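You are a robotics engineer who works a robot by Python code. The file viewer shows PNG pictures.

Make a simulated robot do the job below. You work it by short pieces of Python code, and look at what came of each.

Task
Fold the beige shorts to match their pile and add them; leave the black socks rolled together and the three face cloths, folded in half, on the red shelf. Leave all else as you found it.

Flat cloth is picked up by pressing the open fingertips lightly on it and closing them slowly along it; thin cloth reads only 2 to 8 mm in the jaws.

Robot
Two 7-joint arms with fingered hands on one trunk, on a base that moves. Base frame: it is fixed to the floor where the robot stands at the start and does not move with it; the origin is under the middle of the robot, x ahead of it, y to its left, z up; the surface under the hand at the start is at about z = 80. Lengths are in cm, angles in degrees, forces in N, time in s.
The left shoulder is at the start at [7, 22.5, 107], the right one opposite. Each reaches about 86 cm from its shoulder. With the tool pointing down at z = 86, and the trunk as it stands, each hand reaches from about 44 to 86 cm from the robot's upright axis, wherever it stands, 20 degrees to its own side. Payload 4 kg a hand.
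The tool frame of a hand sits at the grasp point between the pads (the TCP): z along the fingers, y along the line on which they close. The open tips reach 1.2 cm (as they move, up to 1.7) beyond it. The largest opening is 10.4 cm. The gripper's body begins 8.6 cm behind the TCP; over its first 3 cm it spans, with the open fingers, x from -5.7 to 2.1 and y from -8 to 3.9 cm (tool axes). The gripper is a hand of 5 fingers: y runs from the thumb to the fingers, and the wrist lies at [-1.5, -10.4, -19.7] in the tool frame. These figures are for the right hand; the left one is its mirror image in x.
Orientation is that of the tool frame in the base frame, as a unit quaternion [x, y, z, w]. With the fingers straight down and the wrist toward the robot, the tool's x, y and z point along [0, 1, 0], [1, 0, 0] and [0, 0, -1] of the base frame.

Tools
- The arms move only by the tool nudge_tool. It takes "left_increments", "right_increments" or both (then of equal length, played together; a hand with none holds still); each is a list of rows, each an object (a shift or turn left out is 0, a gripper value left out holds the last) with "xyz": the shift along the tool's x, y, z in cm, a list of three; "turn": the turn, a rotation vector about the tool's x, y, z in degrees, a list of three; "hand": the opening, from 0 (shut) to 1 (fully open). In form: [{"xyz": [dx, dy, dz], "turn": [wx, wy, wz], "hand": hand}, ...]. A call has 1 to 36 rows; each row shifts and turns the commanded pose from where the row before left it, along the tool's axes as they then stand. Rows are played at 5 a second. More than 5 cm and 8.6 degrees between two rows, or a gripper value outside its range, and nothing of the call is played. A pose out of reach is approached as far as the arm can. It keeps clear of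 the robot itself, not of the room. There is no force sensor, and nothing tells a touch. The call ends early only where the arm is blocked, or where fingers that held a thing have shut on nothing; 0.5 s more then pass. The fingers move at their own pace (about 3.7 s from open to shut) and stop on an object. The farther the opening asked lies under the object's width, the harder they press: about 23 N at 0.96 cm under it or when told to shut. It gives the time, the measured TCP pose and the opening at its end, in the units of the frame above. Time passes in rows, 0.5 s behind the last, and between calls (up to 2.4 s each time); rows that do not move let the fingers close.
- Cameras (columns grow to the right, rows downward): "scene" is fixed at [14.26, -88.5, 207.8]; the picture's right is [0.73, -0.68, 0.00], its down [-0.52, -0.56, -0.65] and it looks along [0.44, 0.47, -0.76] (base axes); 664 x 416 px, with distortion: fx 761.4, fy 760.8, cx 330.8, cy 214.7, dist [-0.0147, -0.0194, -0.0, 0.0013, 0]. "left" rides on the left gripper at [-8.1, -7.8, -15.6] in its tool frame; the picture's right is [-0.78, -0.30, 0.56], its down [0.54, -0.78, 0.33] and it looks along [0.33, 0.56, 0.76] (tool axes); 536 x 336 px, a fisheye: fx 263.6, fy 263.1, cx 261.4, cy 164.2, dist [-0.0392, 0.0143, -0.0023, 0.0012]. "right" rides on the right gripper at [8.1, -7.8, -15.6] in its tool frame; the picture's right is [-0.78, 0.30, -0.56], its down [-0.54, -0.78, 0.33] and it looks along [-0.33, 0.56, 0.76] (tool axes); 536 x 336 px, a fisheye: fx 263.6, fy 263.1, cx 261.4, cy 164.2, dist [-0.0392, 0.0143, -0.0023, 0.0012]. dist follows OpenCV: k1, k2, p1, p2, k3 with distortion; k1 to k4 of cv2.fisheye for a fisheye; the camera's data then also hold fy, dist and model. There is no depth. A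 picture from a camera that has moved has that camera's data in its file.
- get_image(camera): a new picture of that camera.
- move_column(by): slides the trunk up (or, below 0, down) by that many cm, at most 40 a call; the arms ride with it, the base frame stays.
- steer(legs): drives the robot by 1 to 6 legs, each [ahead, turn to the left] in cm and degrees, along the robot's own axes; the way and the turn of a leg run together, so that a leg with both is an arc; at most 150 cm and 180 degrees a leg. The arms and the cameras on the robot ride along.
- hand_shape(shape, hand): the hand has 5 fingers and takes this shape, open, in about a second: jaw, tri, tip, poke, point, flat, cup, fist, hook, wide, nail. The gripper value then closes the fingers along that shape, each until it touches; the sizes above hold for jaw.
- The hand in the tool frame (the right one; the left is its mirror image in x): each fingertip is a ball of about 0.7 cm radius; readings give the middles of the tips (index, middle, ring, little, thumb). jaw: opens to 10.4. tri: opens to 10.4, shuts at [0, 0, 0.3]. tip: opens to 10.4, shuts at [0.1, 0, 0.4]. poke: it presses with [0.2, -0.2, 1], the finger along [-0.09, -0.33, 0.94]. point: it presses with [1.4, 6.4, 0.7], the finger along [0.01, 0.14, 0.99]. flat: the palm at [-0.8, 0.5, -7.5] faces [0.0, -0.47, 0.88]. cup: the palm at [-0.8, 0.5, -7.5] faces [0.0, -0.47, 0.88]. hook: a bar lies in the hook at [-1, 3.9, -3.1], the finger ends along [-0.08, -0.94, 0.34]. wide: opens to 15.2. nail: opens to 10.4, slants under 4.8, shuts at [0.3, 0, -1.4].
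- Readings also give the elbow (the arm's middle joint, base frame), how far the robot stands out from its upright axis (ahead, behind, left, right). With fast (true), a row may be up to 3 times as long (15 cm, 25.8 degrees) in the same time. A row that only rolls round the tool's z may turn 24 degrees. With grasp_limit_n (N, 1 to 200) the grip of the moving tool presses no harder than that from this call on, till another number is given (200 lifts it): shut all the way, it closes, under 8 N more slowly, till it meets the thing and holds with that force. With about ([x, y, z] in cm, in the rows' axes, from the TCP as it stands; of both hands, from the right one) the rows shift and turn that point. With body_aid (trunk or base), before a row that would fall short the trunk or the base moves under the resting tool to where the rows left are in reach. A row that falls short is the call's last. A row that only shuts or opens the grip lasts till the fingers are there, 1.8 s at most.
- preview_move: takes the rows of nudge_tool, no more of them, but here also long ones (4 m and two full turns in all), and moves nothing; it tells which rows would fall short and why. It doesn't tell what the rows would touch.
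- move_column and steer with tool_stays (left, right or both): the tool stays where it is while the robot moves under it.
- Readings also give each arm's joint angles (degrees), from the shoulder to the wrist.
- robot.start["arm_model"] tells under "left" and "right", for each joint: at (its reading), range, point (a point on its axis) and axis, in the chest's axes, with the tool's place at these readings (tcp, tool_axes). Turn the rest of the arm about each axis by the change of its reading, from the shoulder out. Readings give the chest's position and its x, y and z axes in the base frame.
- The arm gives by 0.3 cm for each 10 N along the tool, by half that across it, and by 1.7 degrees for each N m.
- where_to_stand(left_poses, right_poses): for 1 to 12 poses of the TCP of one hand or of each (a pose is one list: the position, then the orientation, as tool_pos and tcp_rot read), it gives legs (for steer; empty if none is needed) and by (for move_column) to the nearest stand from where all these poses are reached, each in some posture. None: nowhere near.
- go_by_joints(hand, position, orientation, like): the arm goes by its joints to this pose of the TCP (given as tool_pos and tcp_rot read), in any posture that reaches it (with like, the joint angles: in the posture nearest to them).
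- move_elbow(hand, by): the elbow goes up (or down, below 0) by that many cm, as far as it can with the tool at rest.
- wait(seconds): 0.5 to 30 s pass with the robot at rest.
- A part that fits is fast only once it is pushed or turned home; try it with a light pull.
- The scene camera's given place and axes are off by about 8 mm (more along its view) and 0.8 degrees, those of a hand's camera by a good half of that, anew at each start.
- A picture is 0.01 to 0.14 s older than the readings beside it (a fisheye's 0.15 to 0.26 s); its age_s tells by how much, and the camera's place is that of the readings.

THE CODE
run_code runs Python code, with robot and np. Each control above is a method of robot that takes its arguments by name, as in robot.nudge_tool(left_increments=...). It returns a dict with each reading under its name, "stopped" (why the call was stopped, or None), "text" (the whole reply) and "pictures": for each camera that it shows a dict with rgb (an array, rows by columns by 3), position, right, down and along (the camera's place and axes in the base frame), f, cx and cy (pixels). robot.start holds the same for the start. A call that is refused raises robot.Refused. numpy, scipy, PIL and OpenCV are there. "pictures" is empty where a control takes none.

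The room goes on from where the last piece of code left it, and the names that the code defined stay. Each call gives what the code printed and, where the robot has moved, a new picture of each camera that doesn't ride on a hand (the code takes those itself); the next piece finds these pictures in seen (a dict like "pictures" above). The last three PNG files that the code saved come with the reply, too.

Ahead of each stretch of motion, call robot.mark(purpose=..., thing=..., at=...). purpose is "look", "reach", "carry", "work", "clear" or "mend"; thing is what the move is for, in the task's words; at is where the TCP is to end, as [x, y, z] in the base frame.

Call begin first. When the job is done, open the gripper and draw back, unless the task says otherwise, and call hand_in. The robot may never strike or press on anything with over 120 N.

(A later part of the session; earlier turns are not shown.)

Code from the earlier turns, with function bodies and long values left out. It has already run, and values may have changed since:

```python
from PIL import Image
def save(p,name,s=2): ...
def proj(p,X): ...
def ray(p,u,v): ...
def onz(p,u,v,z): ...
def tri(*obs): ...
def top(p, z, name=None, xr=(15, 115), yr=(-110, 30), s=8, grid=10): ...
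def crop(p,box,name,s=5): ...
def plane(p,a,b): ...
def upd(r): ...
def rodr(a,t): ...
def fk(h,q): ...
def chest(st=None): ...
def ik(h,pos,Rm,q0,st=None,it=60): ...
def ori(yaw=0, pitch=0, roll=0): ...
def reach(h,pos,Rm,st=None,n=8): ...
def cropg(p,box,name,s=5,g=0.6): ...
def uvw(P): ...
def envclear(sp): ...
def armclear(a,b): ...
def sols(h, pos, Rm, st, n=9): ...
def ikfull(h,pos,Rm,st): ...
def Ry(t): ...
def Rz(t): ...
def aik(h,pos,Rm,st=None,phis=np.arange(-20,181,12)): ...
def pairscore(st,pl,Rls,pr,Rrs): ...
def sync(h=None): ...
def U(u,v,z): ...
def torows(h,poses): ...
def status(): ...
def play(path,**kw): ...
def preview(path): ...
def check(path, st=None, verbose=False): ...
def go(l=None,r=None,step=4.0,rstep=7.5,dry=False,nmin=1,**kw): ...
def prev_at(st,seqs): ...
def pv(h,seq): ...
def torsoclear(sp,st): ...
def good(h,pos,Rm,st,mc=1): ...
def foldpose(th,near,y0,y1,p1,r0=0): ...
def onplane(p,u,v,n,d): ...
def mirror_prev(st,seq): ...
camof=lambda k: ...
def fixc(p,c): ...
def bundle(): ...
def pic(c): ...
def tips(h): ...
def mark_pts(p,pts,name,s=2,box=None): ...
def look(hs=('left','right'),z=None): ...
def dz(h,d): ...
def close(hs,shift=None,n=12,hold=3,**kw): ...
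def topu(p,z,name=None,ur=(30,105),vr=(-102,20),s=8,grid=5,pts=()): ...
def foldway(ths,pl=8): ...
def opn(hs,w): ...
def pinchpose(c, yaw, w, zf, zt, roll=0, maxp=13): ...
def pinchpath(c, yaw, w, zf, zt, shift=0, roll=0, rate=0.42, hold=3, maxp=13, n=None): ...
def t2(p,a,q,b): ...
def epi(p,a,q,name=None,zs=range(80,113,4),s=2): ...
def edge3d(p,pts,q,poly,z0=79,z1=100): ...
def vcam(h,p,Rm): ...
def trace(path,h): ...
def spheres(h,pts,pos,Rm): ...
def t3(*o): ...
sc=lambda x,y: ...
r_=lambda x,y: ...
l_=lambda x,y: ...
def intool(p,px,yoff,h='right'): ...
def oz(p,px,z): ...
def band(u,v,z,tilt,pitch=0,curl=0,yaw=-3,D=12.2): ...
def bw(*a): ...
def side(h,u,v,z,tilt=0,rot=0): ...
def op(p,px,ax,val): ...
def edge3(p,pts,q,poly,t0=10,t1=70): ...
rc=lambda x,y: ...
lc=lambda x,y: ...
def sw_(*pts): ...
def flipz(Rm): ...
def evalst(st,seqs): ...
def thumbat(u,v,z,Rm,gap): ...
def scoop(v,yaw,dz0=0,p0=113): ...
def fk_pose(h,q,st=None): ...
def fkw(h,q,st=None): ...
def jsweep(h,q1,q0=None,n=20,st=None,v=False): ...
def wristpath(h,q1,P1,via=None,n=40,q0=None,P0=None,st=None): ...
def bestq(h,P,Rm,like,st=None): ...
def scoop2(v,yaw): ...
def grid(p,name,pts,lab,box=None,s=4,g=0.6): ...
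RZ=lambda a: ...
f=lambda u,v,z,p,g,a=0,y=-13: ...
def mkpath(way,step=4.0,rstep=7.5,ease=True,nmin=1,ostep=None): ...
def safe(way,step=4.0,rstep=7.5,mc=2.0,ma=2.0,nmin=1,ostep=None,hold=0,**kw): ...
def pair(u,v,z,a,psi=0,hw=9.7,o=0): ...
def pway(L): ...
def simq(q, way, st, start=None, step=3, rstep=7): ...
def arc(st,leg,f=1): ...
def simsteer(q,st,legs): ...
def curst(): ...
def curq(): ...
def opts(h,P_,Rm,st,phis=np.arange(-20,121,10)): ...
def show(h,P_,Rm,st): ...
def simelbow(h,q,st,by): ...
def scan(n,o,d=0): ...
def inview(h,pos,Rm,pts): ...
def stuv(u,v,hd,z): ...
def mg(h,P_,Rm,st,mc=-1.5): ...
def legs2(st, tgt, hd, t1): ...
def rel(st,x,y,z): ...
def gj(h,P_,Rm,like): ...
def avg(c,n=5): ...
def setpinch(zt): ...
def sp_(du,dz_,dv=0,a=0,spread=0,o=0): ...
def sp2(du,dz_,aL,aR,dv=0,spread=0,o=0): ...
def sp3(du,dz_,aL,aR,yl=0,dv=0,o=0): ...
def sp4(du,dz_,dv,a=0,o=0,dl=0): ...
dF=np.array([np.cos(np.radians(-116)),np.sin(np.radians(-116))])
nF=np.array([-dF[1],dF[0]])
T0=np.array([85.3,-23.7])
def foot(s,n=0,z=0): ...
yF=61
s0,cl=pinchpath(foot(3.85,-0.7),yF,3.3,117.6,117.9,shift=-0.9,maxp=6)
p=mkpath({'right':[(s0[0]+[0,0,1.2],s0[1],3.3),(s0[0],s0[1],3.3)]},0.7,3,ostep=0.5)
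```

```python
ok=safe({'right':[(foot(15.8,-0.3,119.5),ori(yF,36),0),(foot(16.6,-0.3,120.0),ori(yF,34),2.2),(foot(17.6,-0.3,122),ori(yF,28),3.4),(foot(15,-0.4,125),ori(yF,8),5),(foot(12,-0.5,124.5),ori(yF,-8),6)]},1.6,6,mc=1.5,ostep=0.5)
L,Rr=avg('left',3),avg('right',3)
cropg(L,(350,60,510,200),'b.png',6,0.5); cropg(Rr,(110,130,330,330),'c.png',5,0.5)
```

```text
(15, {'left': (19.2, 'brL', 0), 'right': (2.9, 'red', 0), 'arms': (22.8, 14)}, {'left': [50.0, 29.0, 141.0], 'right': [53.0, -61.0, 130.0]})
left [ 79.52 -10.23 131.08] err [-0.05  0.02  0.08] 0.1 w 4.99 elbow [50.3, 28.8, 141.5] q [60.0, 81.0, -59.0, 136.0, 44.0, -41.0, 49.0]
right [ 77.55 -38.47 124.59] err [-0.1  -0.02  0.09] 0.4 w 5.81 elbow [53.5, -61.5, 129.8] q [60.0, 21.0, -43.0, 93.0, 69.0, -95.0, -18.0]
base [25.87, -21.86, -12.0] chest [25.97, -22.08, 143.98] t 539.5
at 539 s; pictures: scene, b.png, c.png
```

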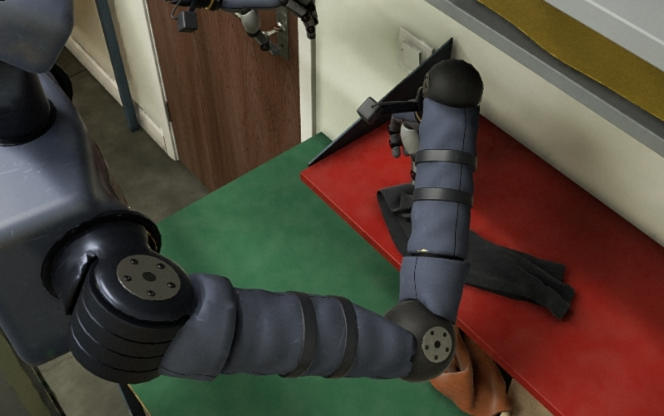

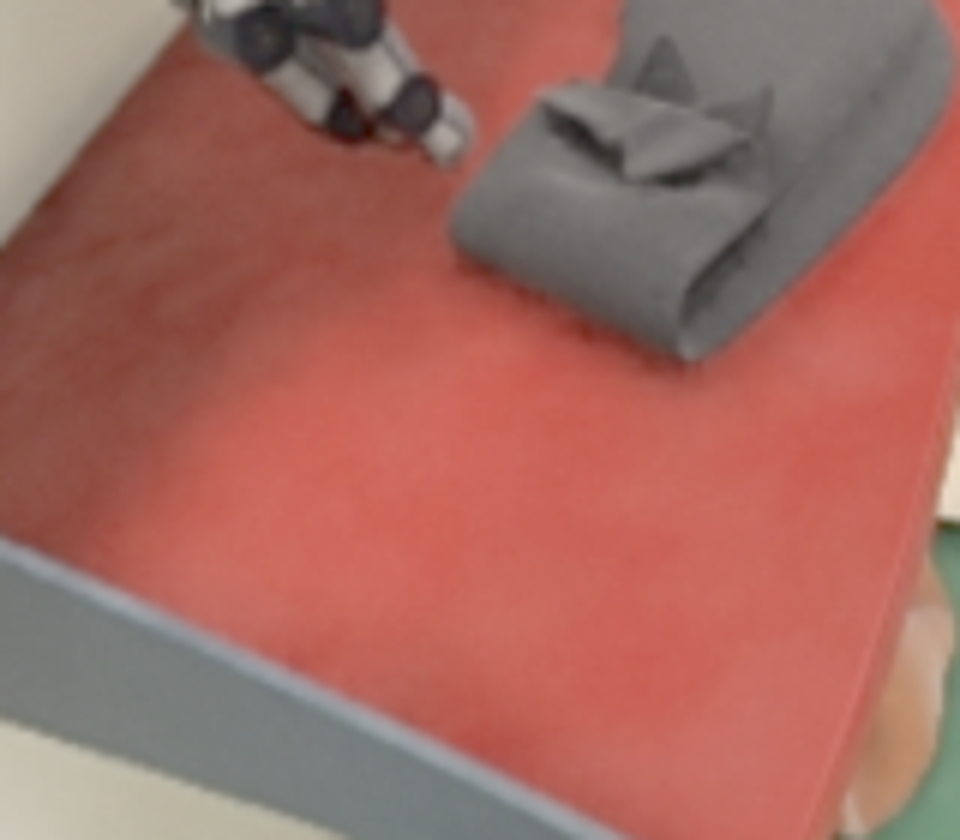

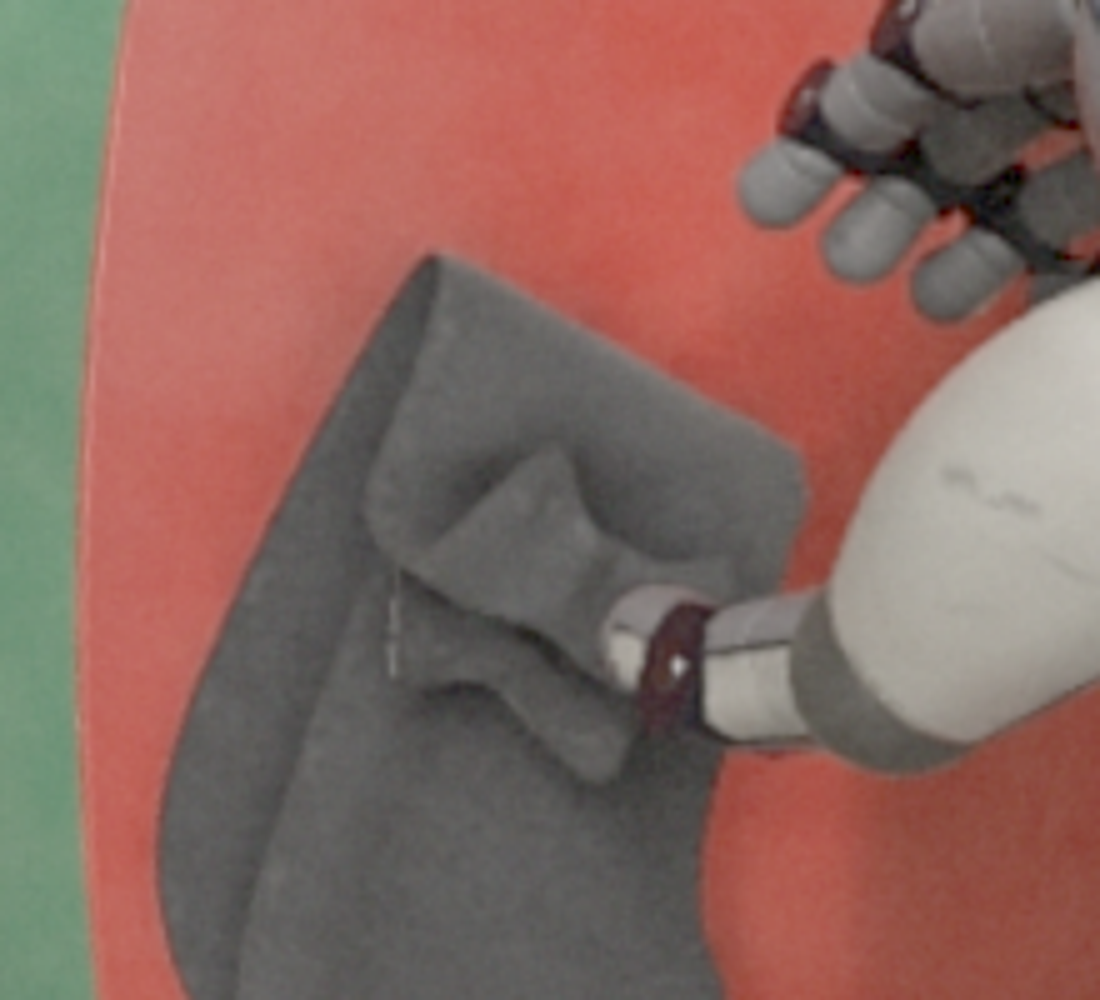

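```python
def c2(x,y,box,s): return ((box[0]+x/s)*2,(box[1]+y/s)*2)
def sn(X): a=np.array(X[:2])-T0; return np.round([a@dF,a@nF,X[2]],1).tolist()
bL,bR=(350,60),(110,130)
for n,a,b in [('nose near',(682,320),(436,256)),('nose far',(452,218),(803,462)),('spike',(625,178),(557,443)),('top near tip',(772,88),(395,677)),('top far tip',(663,36),(600,782)),('flap corner',(770,195),(368,510))]:
    X,e=t2(L,c2(*a,bL,6),Rr,c2(*b,bR,5)); print(n,X,e,sn(X))
ims=[topu(p,118.5,None,(68,92),(-52,-24),20) for p in (L,Rr)]
Image.fromarray((255*(np.hstack(ims)/255.)**0.5).astype(np.uint8)).save('a.png')
```

```text
nose near [ 76.7 -31.2 118.5] 0.02 [10.5, -4.4, 118.5]
nose far [ 84.5 -34.8 118.4] 0.02 [10.3, 4.1, 118.4]
spike [ 78.7 -34.5 119.8] 0.1 [12.6, -1.2, 119.8]
top near tip [ 75.8 -38.6 119.5] 0.06 [17.6, -2.0, 119.5]
top far tip [ 79.3 -40.6 119.9] 0.02 [17.8, 2.0, 119.9]
flap corner [ 75.5 -35.7 118.5] 0.04 [15.1, -3.5, 118.5]
at 539 s; pictures: a.png
```

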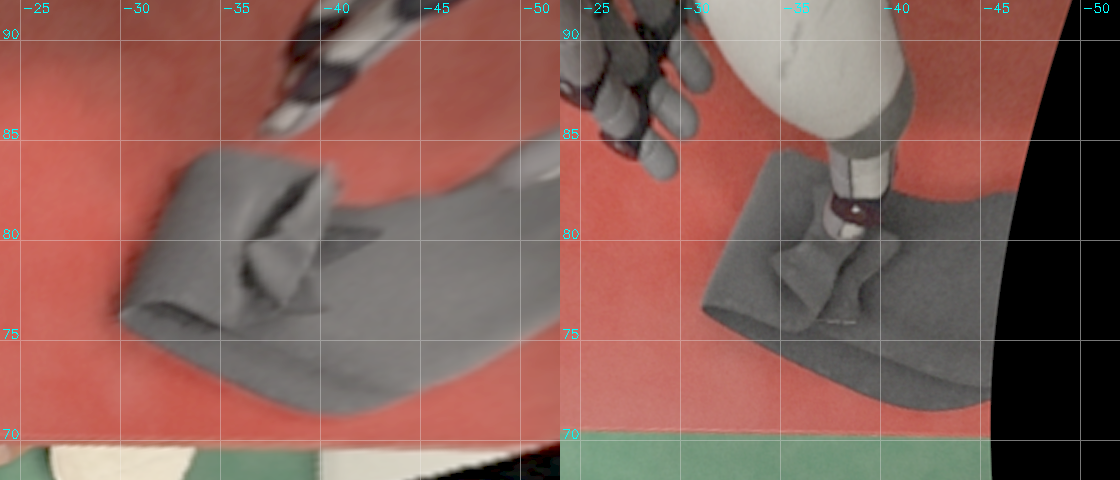

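```python
def grip(F,T,yaw,roll=0):
    # F, T: base-frame centres of the finger tips and the thumb tip
    d=np.array(F)-np.array(T); L_=np.linalg.norm(d); w=max(L_-1.5,0); p=np.degrees(np.arcsin(np.clip((d[2]+0.12)/max(L_,1.5),-1,1)))
    Rm=ori(yaw,p,roll); return (np.array(F)-Rm@np.array([0,w/2+0.7,0.42]),Rm,w)
def atF(F,yaw,p,w,roll=0):
    Rm=ori(yaw,p,roll); return (np.array(F)-Rm@np.array([0,w/2+0.7,0.42]),Rm,w)
g0=grip(foot(8.6,-0.6,117.68),foot(14.6,-0.6,119.3),yF); print(g0[2])
pre=[(g0[0]+[0,0,2.2],g0[1],g0[2]),g0]
cl=[atF(foot(10.3,-0.6,117.68),yF,-17,3.0),atF(foot(11.8,-0.6,117.7),yF,-20,1.4),atF(foot(12.8,-0.6,117.8),yF,-22,0)]
fl=[(foot(14,-0.4,121),ori(yF+3,-8),0),(foot(16,0.2,123.3),ori(yF+10,12),0),(foot(19,1.1,123.2),ori(yF+20,30),0),(foot(20.6,1.6,121),ori(yF+27,40),0)]
q2,w=simq(curq(),{'right':pre+cl+fl},curst()); print(w,q2['right'].round())
robot.mark(purpose='reach',thing='black socks',at=[float(x) for x in cl[-1][0]])
ok=safe({'right':pre},1.3,5,mc=0.8,ostep=0.5); print([sn(uvw(t)) for t in tips('right')])
cropg(avg('left',2),(350,60,510,200),'a.png',5,0.5)
if ok:
    ok=safe({'right':cl},0.6,4,mc=0.5,ostep=0.45,hold=2); print([sn(uvw(t)) for t in tips('right')])
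    cropg(avg('left',2),(350,60,510,200),'b.png',5,0.5); cropg(avg('right',3),(130,130,350,330),'c.png',4,0.5)
```

```text
4.714853176061353
{'left': (19.3, 'torso', 0), 'left_lim': (8, 0), 'right': (3.4, 'red', 3), 'right_lim': (18, 3), 'arms': (22.8, 0)} [ 42.  27. -20.  69. 112. -96. -77.]
(6, {'left': (19.2, 'brL', 0), 'right': (4.0, 'red', 5), 'arms': (22.7, 0)}, {'left': [50.0, 29.0, 141.0], 'right': [53.0, -60.0, 128.0]})
left [ 79.53 -10.22 131.07] err [-0.04  0.03  0.07] 0.1 w 4.99 elbow [50.3, 28.8, 141.5] q [60.0, 81.0, -59.0, 136.0, 44.0, -41.0, 49.0]
right [ 77.75 -37.96 118.87] err [-0.08 -0.02  0.04] 0.3 w 4.76 elbow [53.4, -60.2, 128.4] q [58.0, 19.0, -49.0, 89.0, 64.0, -94.0, -19.0]
base [25.87, -21.86, -12.0] chest [25.99, -22.09, 143.98] t 540.9
[[8.8, -1.2, 117.8], [8.6, 0.5, 117.7], [8.4, 2.1, 118.1], [7.9, 3.6, 119.2], [14.6, -0.7, 119.4]]
(12, {'left': (19.2, 'brL', 0), 'right': (3.1, 'red', 10), 'arms': (23.5, 0)}, {'left': [50.0, 29.0, 141.0], 'right': [54.0, -60.0, 129.0]})
left [ 79.52 -10.18 131.07] err [-0.05  0.07  0.07] 0.2 w 4.99 elbow [50.3, 28.8, 141.5] q [60.0, 81.0, -59.0, 136.0, 44.0, -41.0, 49.0]
right [ 76.86 -39.49 118.57] err [-0.08  0.04  0.12] 0.2 w 0.74 elbow [54.2, -60.0, 129.5] q [61.0, 18.0, -52.0, 88.0, 63.0, -99.0, -18.0]
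base [25.87, -21.86, -12.0] chest [25.98, -22.04, 143.98] t 544.3
[[12.2, -1.2, 117.6], [12.4, 0.4, 117.8], [12.6, 2.1, 118.3], [12.1, 3.5, 119.5], [13.9, -0.9, 118.6]]
at 544 s; pictures: scene, a.png, b.png, c.png
```

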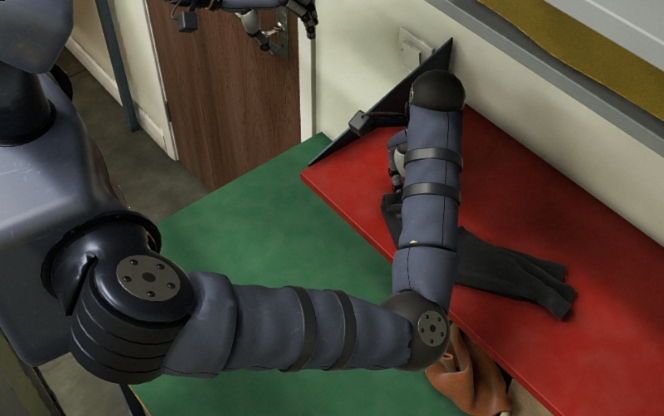

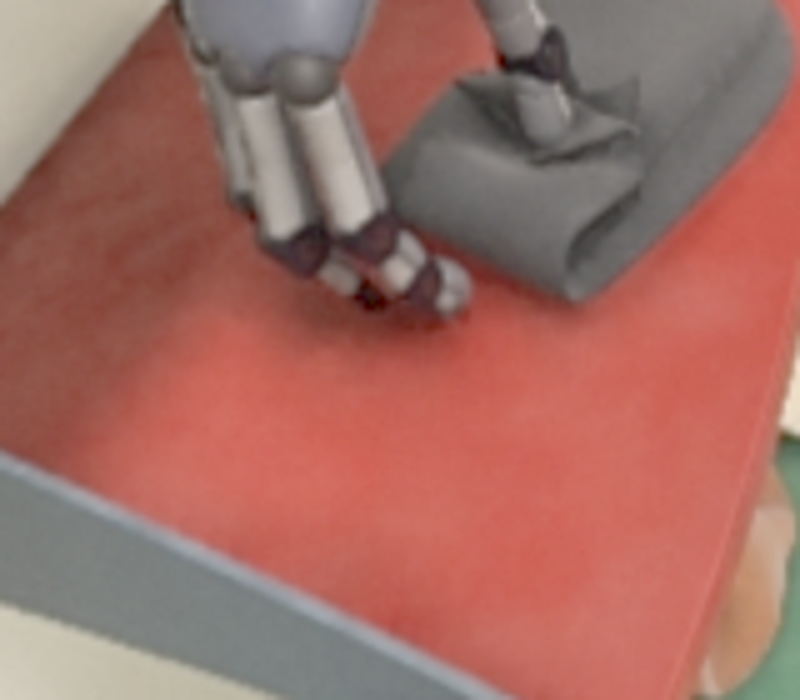

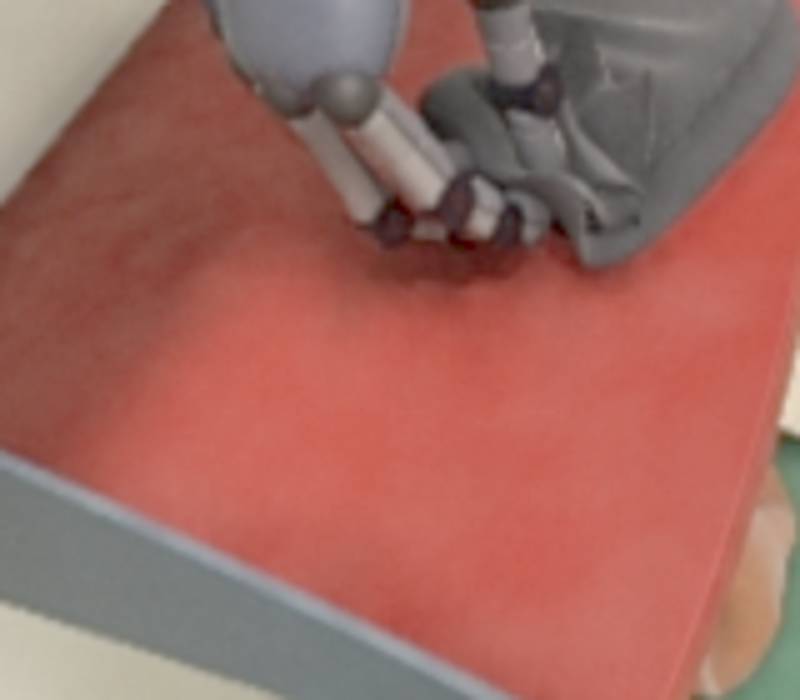

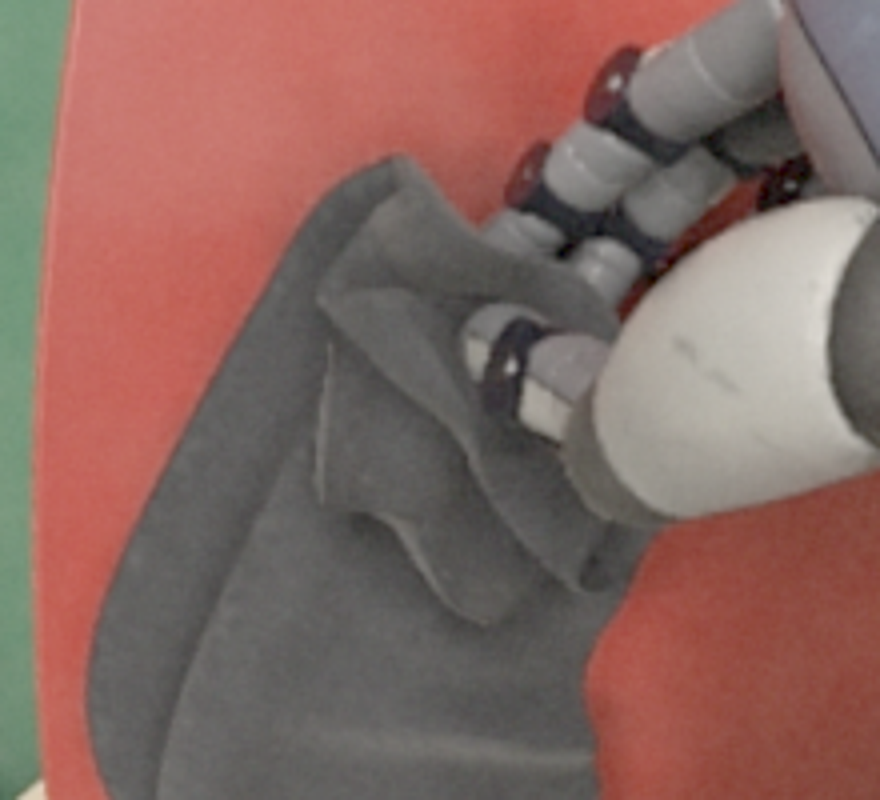

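```python
robot.mark(purpose='work',thing='black socks',at=[float(x) for x in fl[-1][0]])
ok=safe({'right':[(foot(13.8,-0.4,121),ori(yF+3,-8),0),(foot(16,0.2,123.3),ori(yF+10,12),0)]},1.2,6,mc=0.5)
cropg(avg('left',2),(360,50,520,190),'a.png',5,0.5)
if ok: ok=safe({'right':[(foot(19.3,1.1,123.3),ori(yF+20,30),0),(foot(21.6,1.8,121.3),ori(yF+27,40),0)]},1.2,6,mc=0.5)
cropg(avg('left',2),(370,40,530,180),'b.png',5,0.5); cropg(avg('right',3),(130,130,350,330),'c.png',4,0.5)
```

```text
(8, {'left': (19.2, 'brL', 0), 'right': (3.7, 'red', 0), 'arms': (24.2, 0)}, {'left': [51.0, 29.0, 141.0], 'right': [47.0, -65.0, 126.0]})
left [ 79.54 -10.19 131.06] err [-0.03  0.06  0.06] 0.1 w 4.99 elbow [50.3, 28.8, 141.5] q [60.0, 81.0, -59.0, 136.0, 44.0, -41.0, 49.0]
right [ 76.25 -42.25 123.4 ] err [-0.07  0.04  0.1 ] 0.3 w 0.55 elbow [47.2, -65.3, 125.5] q [48.0, 30.0, -30.0, 95.0, 85.0, -85.0, -40.0]
base [25.87, -21.86, -12.0] chest [26.0, -22.05, 143.98] t 546.5
(8, {'left': (19.2, 'brL', 0), 'right': (4.3, 'red', 7), 'arms': (28.8, 0)}, {'left': [51.0, 29.0, 141.0], 'right': [46.0, -64.0, 123.0]})
left [ 79.53 -10.22 131.07] err [-0.04  0.03  0.07] 0.1 w 4.99 elbow [50.3, 28.8, 141.5] q [60.0, 81.0, -59.0, 136.0, 44.0, -41.0, 49.0]
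right [ 74.9  -47.95 121.4 ] err [-0.1   0.01  0.1 ] 0.3 w 0.55 elbow [45.6, -64.4, 123.1] q [41.0, 28.0, -18.0, 70.0, 112.0, -97.0, -75.0]
base [25.87, -21.86, -12.0] chest [25.98, -22.08, 143.98] t 548.5
at 549 s; pictures: scene, a.png, b.png, c.png
```

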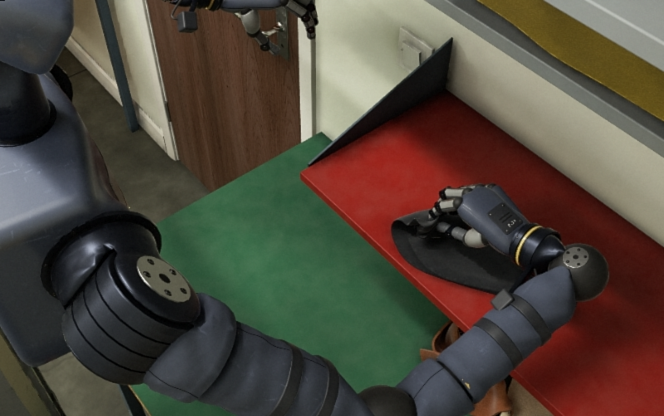

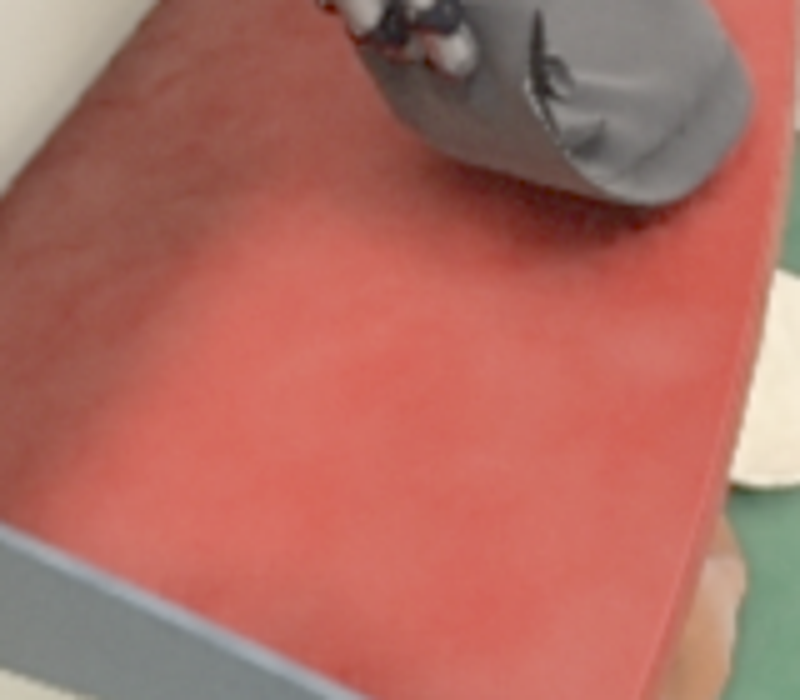

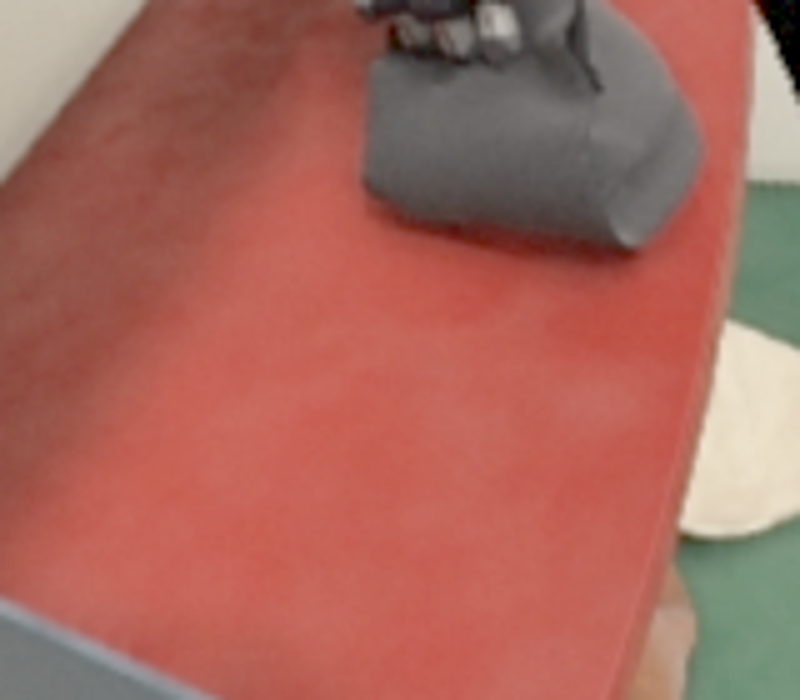

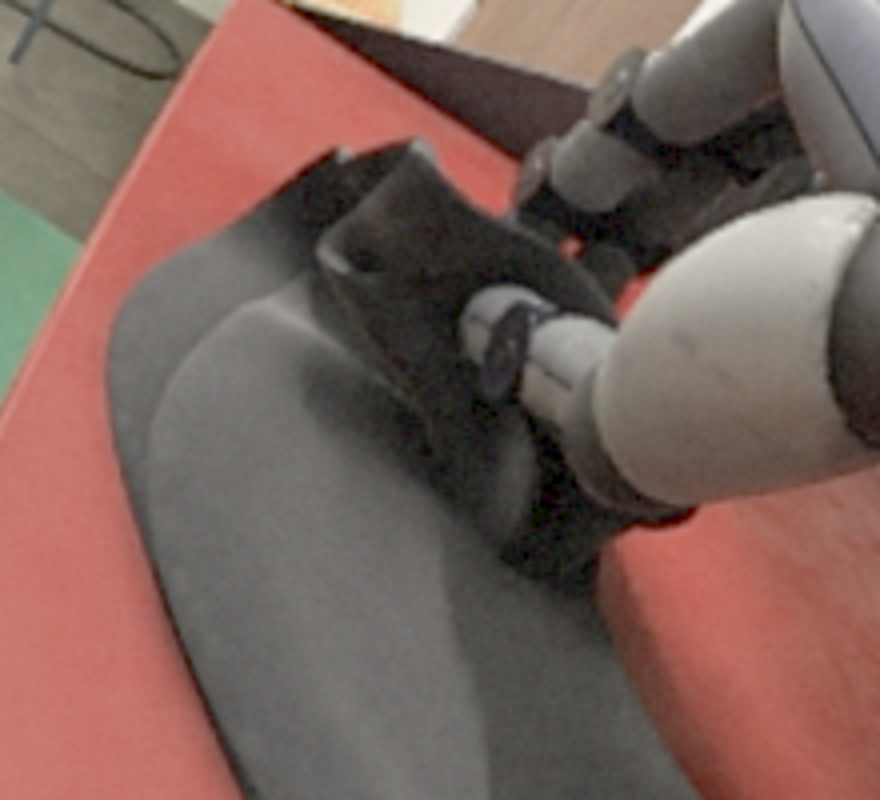

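```python
y2=yF+27
ok=safe({'right':[(foot(22.2,2.1,120.3),ori(y2,36),0),(foot(23,2.5,120.7),ori(y2,34),2.2),(foot(24,3.0,122.8),ori(y2,28),3.4),(foot(22,2,126),ori(y2,8),5),(foot(19.5,1,125.5),ori(y2,-8),6)]},1.6,6,mc=1.5,ostep=0.5)
L,Rr=avg('left',3),avg('right',3)
cropg(L,(370,40,530,180),'b.png',6,0.5); cropg(Rr,(110,130,330,330),'c.png',5,0.5)
st=curst()
for u,v,z,y,p in [(78,-43,119,90,-20),(80.5,-51,121.5,112,25),(80.5,-51,121.5,112,35),(80,-49,119,112,-20),(84,-58,122,113,15),(83,-56,119,113,-20),(87,-64,122,113,0)]:
    o=sorted(opts('right',U(u,v,z),ori(y,p),st,np.arange(0,150,10)),key=lambda x:-x[2]); print((u,v,y,p),o[:2])
```

```text
(15, {'left': (19.2, 'brL', 0), 'right': (3.8, 'red', 1), 'arms': (28.8, 14)}, {'left': [50.0, 29.0, 141.0], 'right': [52.0, -65.0, 131.0]})
left [ 79.53 -10.2  131.05] err [-0.04  0.05  0.05] 0.2 w 4.99 elbow [50.4, 28.8, 141.4] q [60.0, 81.0, -59.0, 136.0, 44.0, -41.0, 49.0]
right [ 75.26 -45.76 125.59] err [-0.06 -0.02  0.09] 0.3 w 5.89 elbow [51.7, -65.7, 132.3] q [64.0, 29.0, -44.0, 88.0, 87.0, -102.0, -49.0]
base [25.87, -21.86, -12.0] chest [26.0, -22.07, 143.88] t 552.2
(78, -43, 90, -20) [(100, [94, 35, -100, 86, 107, -72, -54], 43, 4, 22, 145), (90, [86, 35, -88, 86, 100, -78, -52], 37, 4, 22, 141)]
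(80.5, -51, 112, 25) []
(80.5, -51, 112, 35) []
(80, -49, 112, -20) [(100, [94, 35, -102, 76, 113, -80, -87], 35, 4, 22, 145), (110, [101, 33, -114, 76, 121, -74, -89], 33, 4, 22, 148)]
(84, -58, 113, 15) []
(83, -56, 113, -20) [(110, [100, 33, -116, 61, 124, -80, -104], 31, 4, 22, 147), (100, [94, 34, -104, 61, 115, -85, -101], 30, 4, 22, 145)]
(87, -64, 113, 0) []
at 552 s; pictures: scene, b.png, c.png
```

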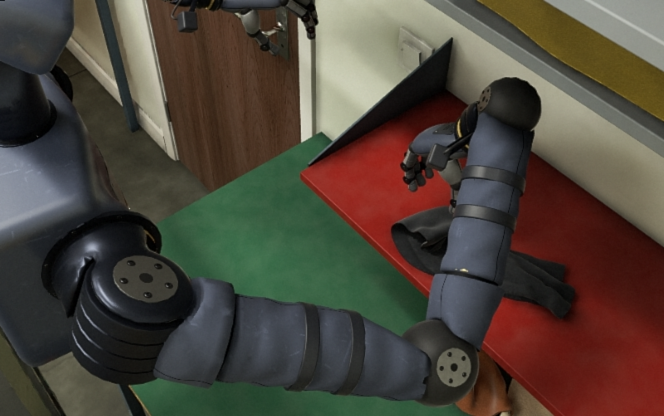

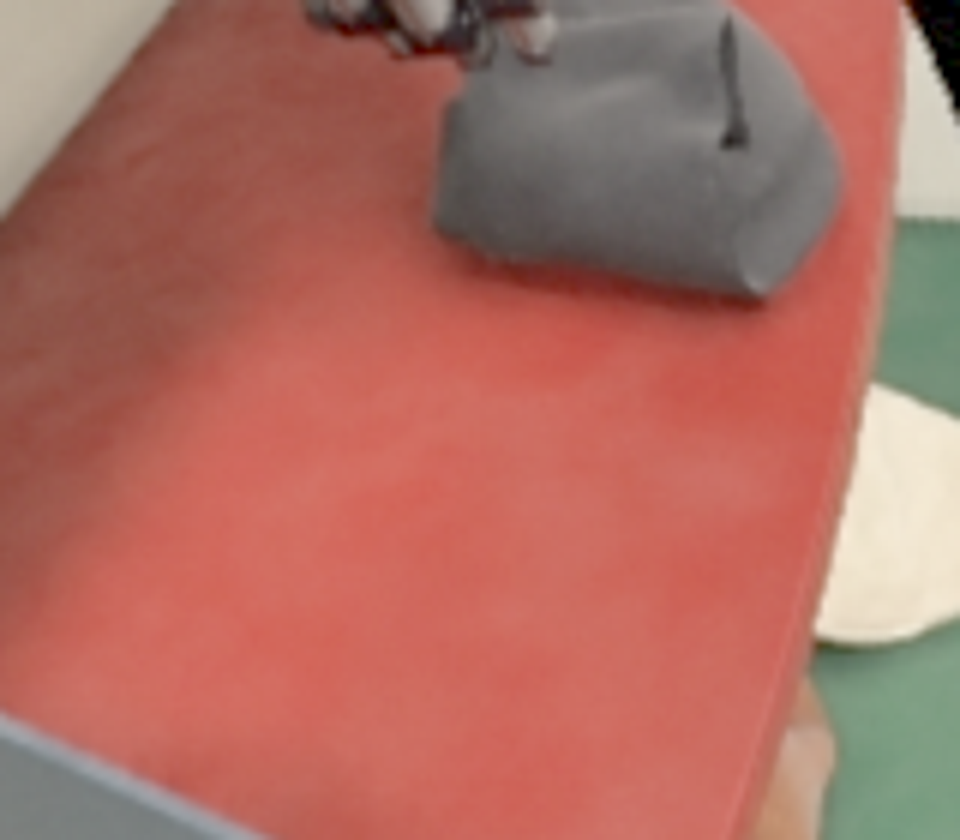

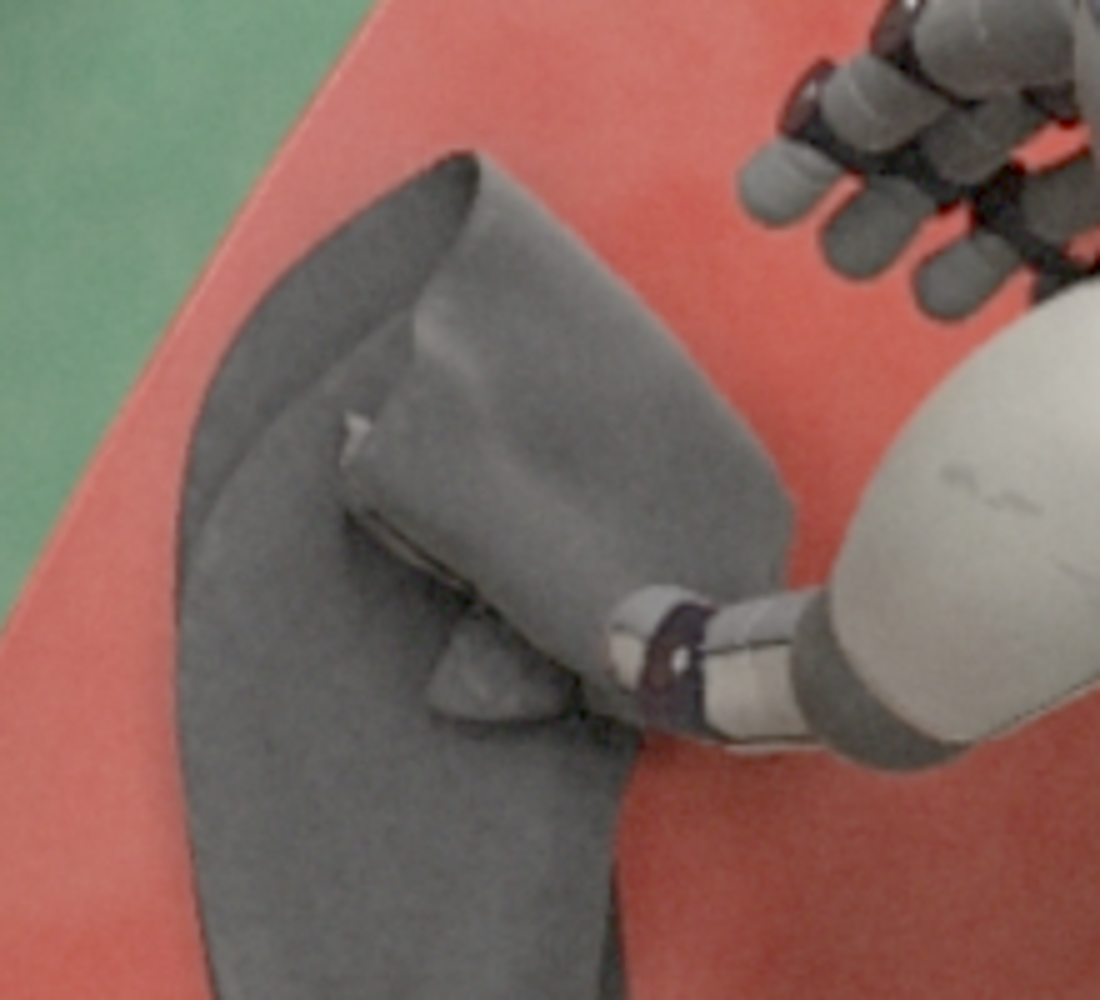

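```python
bL,bR=(370,40),(110,130)
for n,a,b in [('nose near',(745,255),(478,156)),('nose far',(440,190),(793,510)),('lead near',(728,15),(343,470))]:
    X,e=t2(L,c2(*a,bL,6),Rr,c2(*b,bR,5)); print(n,X,e)
ims=[topu(p,z,None,(68,92),(-70,-32),15) for p,z in ((L,119),(Rr,119))]
Image.fromarray((255*(np.hstack(ims)/255.)**0.5).astype(np.uint8)).save('a.png')
for hd in (-12,-24,-34):
  s=(st[0],st[1],hd,st[3]); print('heading',hd)
  for u,v,z,y,p in [(78,-41,119,-95,25),(80.5,-51,121.5,-68,-30),(80,-49,119,-68,25),(84,-58,122,-66,-30),(83,-56,119,-66,25),(87,-64,122,-66,-30),(87,-64,122,-66,-10)]:
    o=sorted(opts('left',U(u,v,z),ori(y,p),s,np.arange(0,150,10)),key=lambda x:-x[2]); print('  ',(u,v,y,p),o[:1])
```

```text
nose near [ 73.4 -37.7 118.8] 0.12
nose far [ 82.9 -40.6 118.9] 0.06
lead near [ 73.8 -44.6 121.4] 0.12
heading -12
   (78, -41, -95, 25) [(90, [75, 21, -89, 84, 114, -29, -43], 44, 4, 19, 135)]
   (80.5, -51, -68, -30) []
   (80, -49, -68, 25) [(80, [68, 8, -81, 84, 40, -35, 32], 31, 4, 16, 131)]
   (84, -58, -66, -30) []
   (83, -56, -66, 25) [(90, [75, -6, -89, 62, 47, -27, 33], 17, 4, 15, 135)]
   (87, -64, -66, -30) []
   (87, -64, -66, -10) []
heading -24
   (78, -41, -95, 25) [(50, [44, 27, -44, 97, 78, -54, -30], 47, 4, 17, 123)]
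   (80.5, -51, -68, -30) [(100, [90, -20, -92, 19, 92, -83, -5], 3, 6, 14, 143)]
   (80, -49, -68, 25) [(90, [74, 25, -90, 96, 29, -36, 54], 48, 4, 20, 135)]
   (84, -58, -66, -30) []
   (83, -56, -66, 25) [(90, [75, 12, -89, 78, 34, -33, 50], 35, 4, 18, 135)]
   (87, -64, -66, -30) []
   (87, -64, -66, -10) []
heading -34
   (78, -41, -95, 25) [(20, [24, 18, -10, 106, 64, -76, -35], 38, 4, 12, 115)]
   (80.5, -51, -68, -30) [(90, [88, 4, -85, 50, 83, -86, 12], 27, 6, 18, 142)]
   (80, -49, -68, 25) [(40, [34, 21, -36, 106, 28, -58, 13], 38, 3, 14, 118)]
   (84, -58, -66, -30) []
   (83, -56, -66, 25) [(90, [75, 27, -89, 89, 27, -37, 59], 50, 4, 20, 136)]
   (87, -64, -66, -30) []
   (87, -64, -66, -10) []
at 552 s; pictures: a.png
```

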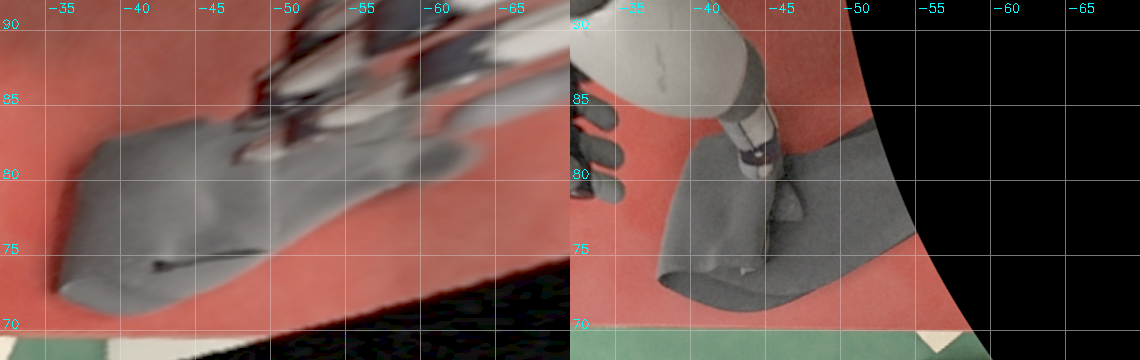

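```python
def frame(N,ang):
    d=np.array([np.cos(np.radians(ang)),np.sin(np.radians(ang))]); n=np.array([-d[1],d[0]])
    return (lambda s,k=0,z=0: U(*(np.array(N)+d*s+n*k),z)), ang+180-3.05
fr,y3=frame((78.1,-38.9),-104)
g0=grip(fr(-1.7,-0.3,117.68),fr(4.8,-0.3,120.6),y3); print(g0[2],y3)
pre=[(g0[0]+[0,0,2.4],g0[1],g0[2]),g0]
cl=[atF(fr(0.2,-0.3,117.68),y3,-24,3.5),atF(fr(1.9,-0.3,117.7),y3,-24,1.7),atF(fr(3.2,-0.3,117.9),y3,-23,0)]
dr=[(U(78.5,-41.5,122),ori(y3,-12),0),(U(81,-37,124.3),ori(y3-5,-3),0),(U(85,-31,124.3),ori(y3-9,0),0)]
q2,w=simq(curq(),{'right':pre+cl+dr},curst()); print(w,q2['right'].round())
robot.mark(purpose='reach',thing='black socks',at=[float(x) for x in cl[-1][0]])
ok=safe({'right':pre},1.3,5,mc=0.8,ostep=0.5); print([uvw(t).round(1).tolist() for t in tips('right')])
cropg(avg('left',2),(370,40,530,180),'a.png',5,0.5)
if ok:
    ok=safe({'right':cl},0.6,4,mc=0.5,ostep=0.45,hold=2); print([uvw(t).round(1).tolist() for t in tips('right')])
    cropg(avg('left',2),(370,40,530,180),'b.png',5,0.5); cropg(avg('right',3),(130,130,350,330),'c.png',4,0.5)
```

```text
5.625756100232445 72.95
{'left': (19.3, 'torso', 0), 'left_lim': (8, 0), 'right': (3.3, 'red', 4), 'right_lim': (13, 0), 'arms': (21.2, 11)} [ 64.  17. -46.  79.  74. -84. -28.]
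(8, {'left': (19.2, 'brL', 0), 'right': (4.0, 'red', 7), 'arms': (27.4, 4)}, {'left': [51.0, 29.0, 141.0], 'right': [53.0, -64.0, 131.0]})
left [ 79.53 -10.21 131.07] err [-0.04  0.04  0.07] 0.1 w 4.99 elbow [50.4, 28.8, 141.4] q [60.0, 81.0, -59.0, 136.0, 44.0, -41.0, 49.0]
right [ 75.15 -44.26 119.53] err [-0.08 -0.04  0.08] 0.3 w 5.66 elbow [52.6, -63.8, 131.2] q [63.0, 26.0, -54.0, 91.0, 72.0, -100.0, -31.0]
base [25.87, -21.86, -12.0] chest [25.98, -22.07, 143.89] t 554.2
[[77.5, -37.1, 117.8], [79.2, -37.4, 117.7], [80.9, -37.7, 118.1], [82.4, -37.4, 119.1], [76.6, -43.5, 120.6]]
(14, {'left': (19.2, 'brL', 0), 'right': (3.1, 'red', 10), 'arms': (27.8, 0)}, {'left': [50.0, 29.0, 141.0], 'right': [51.0, -65.0, 131.0]})
left [ 79.5  -10.17 131.07] err [-0.07  0.08  0.07] 0.2 w 4.99 elbow [50.3, 28.8, 141.4] q [60.0, 81.0, -59.0, 136.0, 44.0, -41.0, 49.0]
right [ 74.49 -46.35 118.82] err [-0.06  0.08  0.26] 0.4 w 1.48 elbow [51.3, -65.3, 130.8] q [62.0, 29.0, -53.0, 92.0, 72.0, -99.0, -33.0]
base [25.87, -21.86, -12.0] chest [25.96, -22.03, 143.89] t 557.5
[[76.7, -40.9, 117.8], [78.2, -41.4, 117.9], [79.7, -41.9, 118.2], [81.4, -41.8, 119.4], [76.5, -42.7, 119.0]]
at 558 s; pictures: scene, a.png, b.png, c.png
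```

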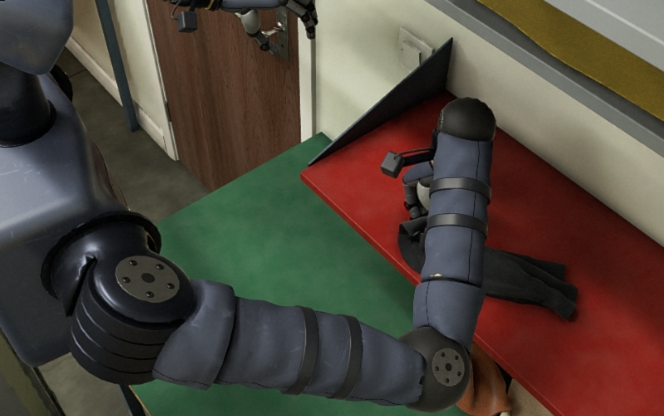

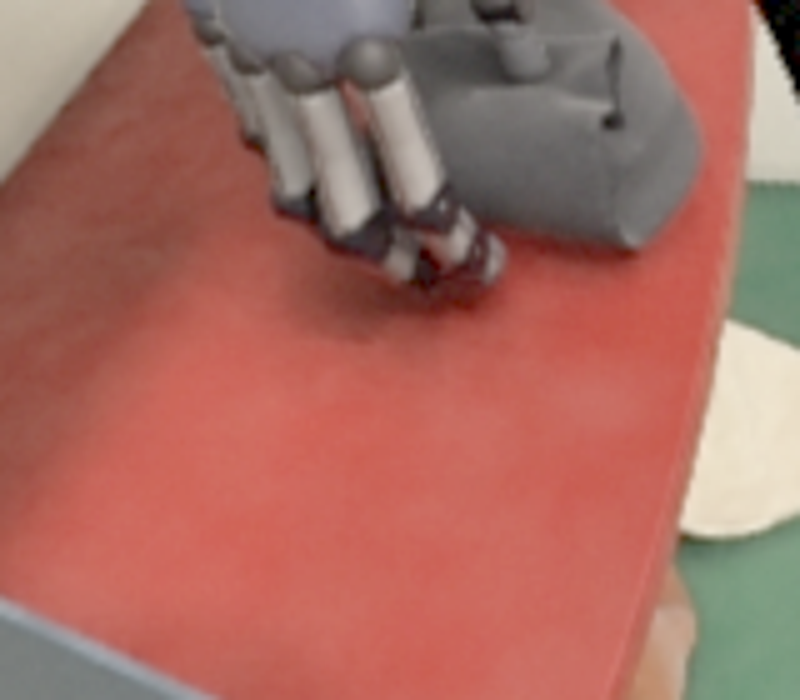

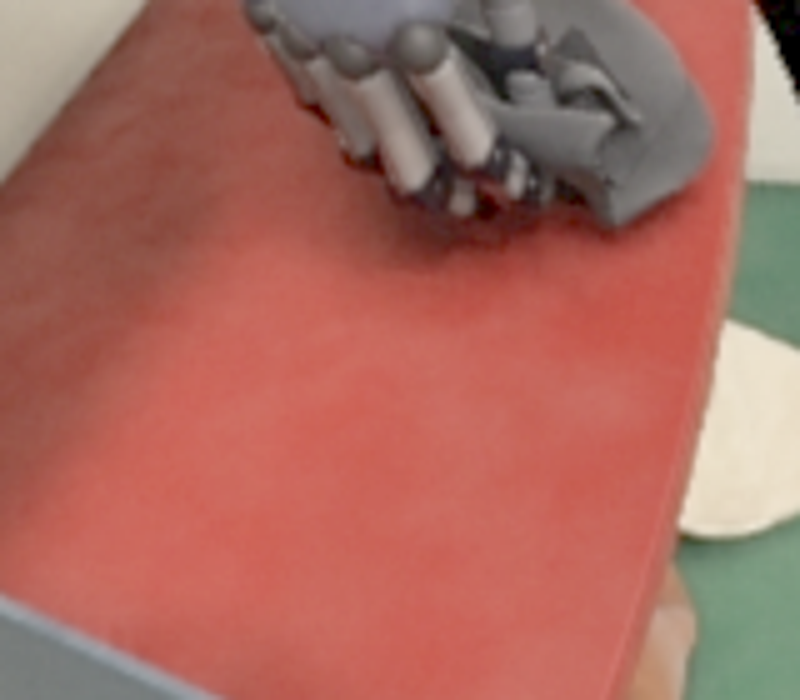

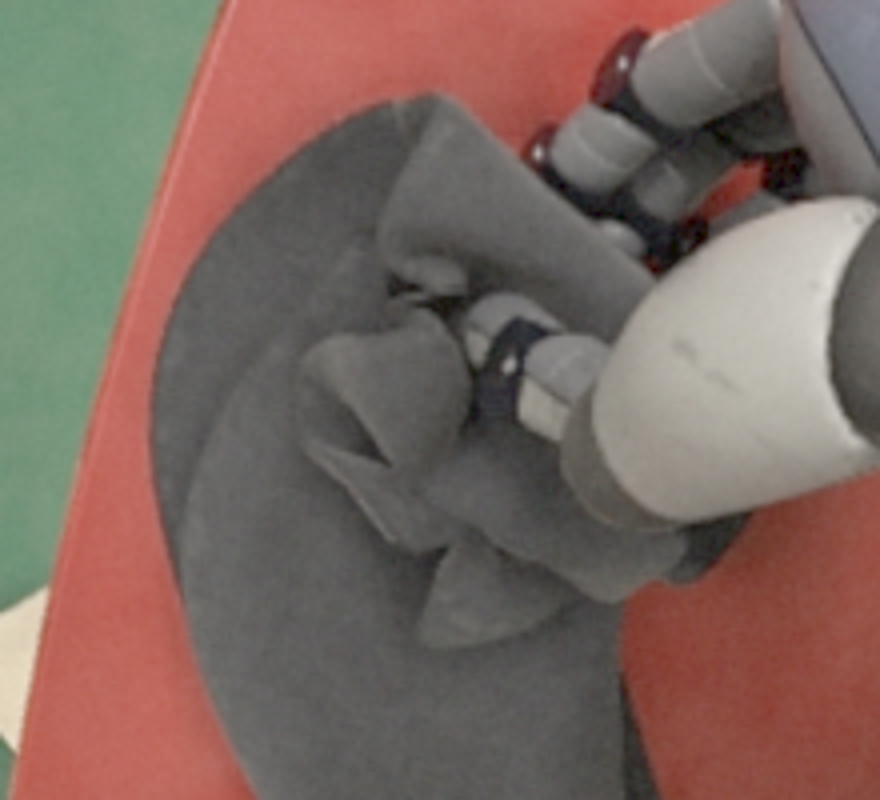

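```python
robot.mark(purpose='work',thing='black socks',at=[float(x) for x in dr[-1][0]])
ok=safe({'right':dr},1.5,5,mc=0.8)
L,Rr,S=avg('left',3),avg('right',3),avg('scene',2)
cropg(L,(330,30,530,220),'a.png',5,0.5); cropg(Rr,(100,130,350,336),'b.png',4,0.5); cropg(S,(330,100,600,330),'c.png',4,0.5)
```

```text
(13, {'left': (19.2, 'brL', 0), 'right': (3.8, 'red', 0), 'arms': (21.1, 12)}, {'left': [51.0, 29.0, 141.0], 'right': [55.0, -59.0, 131.0]})
left [ 79.53 -10.22 131.07] err [-0.04  0.03  0.07] 0.1 w 4.99 elbow [50.4, 28.8, 141.4] q [60.0, 81.0, -59.0, 136.0, 44.0, -41.0, 49.0]
right [ 83.13 -35.52 124.37] err [-0.1  -0.04  0.07] 0.6 w 1.36 elbow [55.3, -59.4, 131.1] q [64.0, 16.0, -46.0, 80.0, 73.0, -85.0, -28.0]
base [25.87, -21.86, -12.0] chest [25.99, -22.08, 143.89] t 560.7
at 561 s; pictures: scene, a.png, b.png, c.png
```

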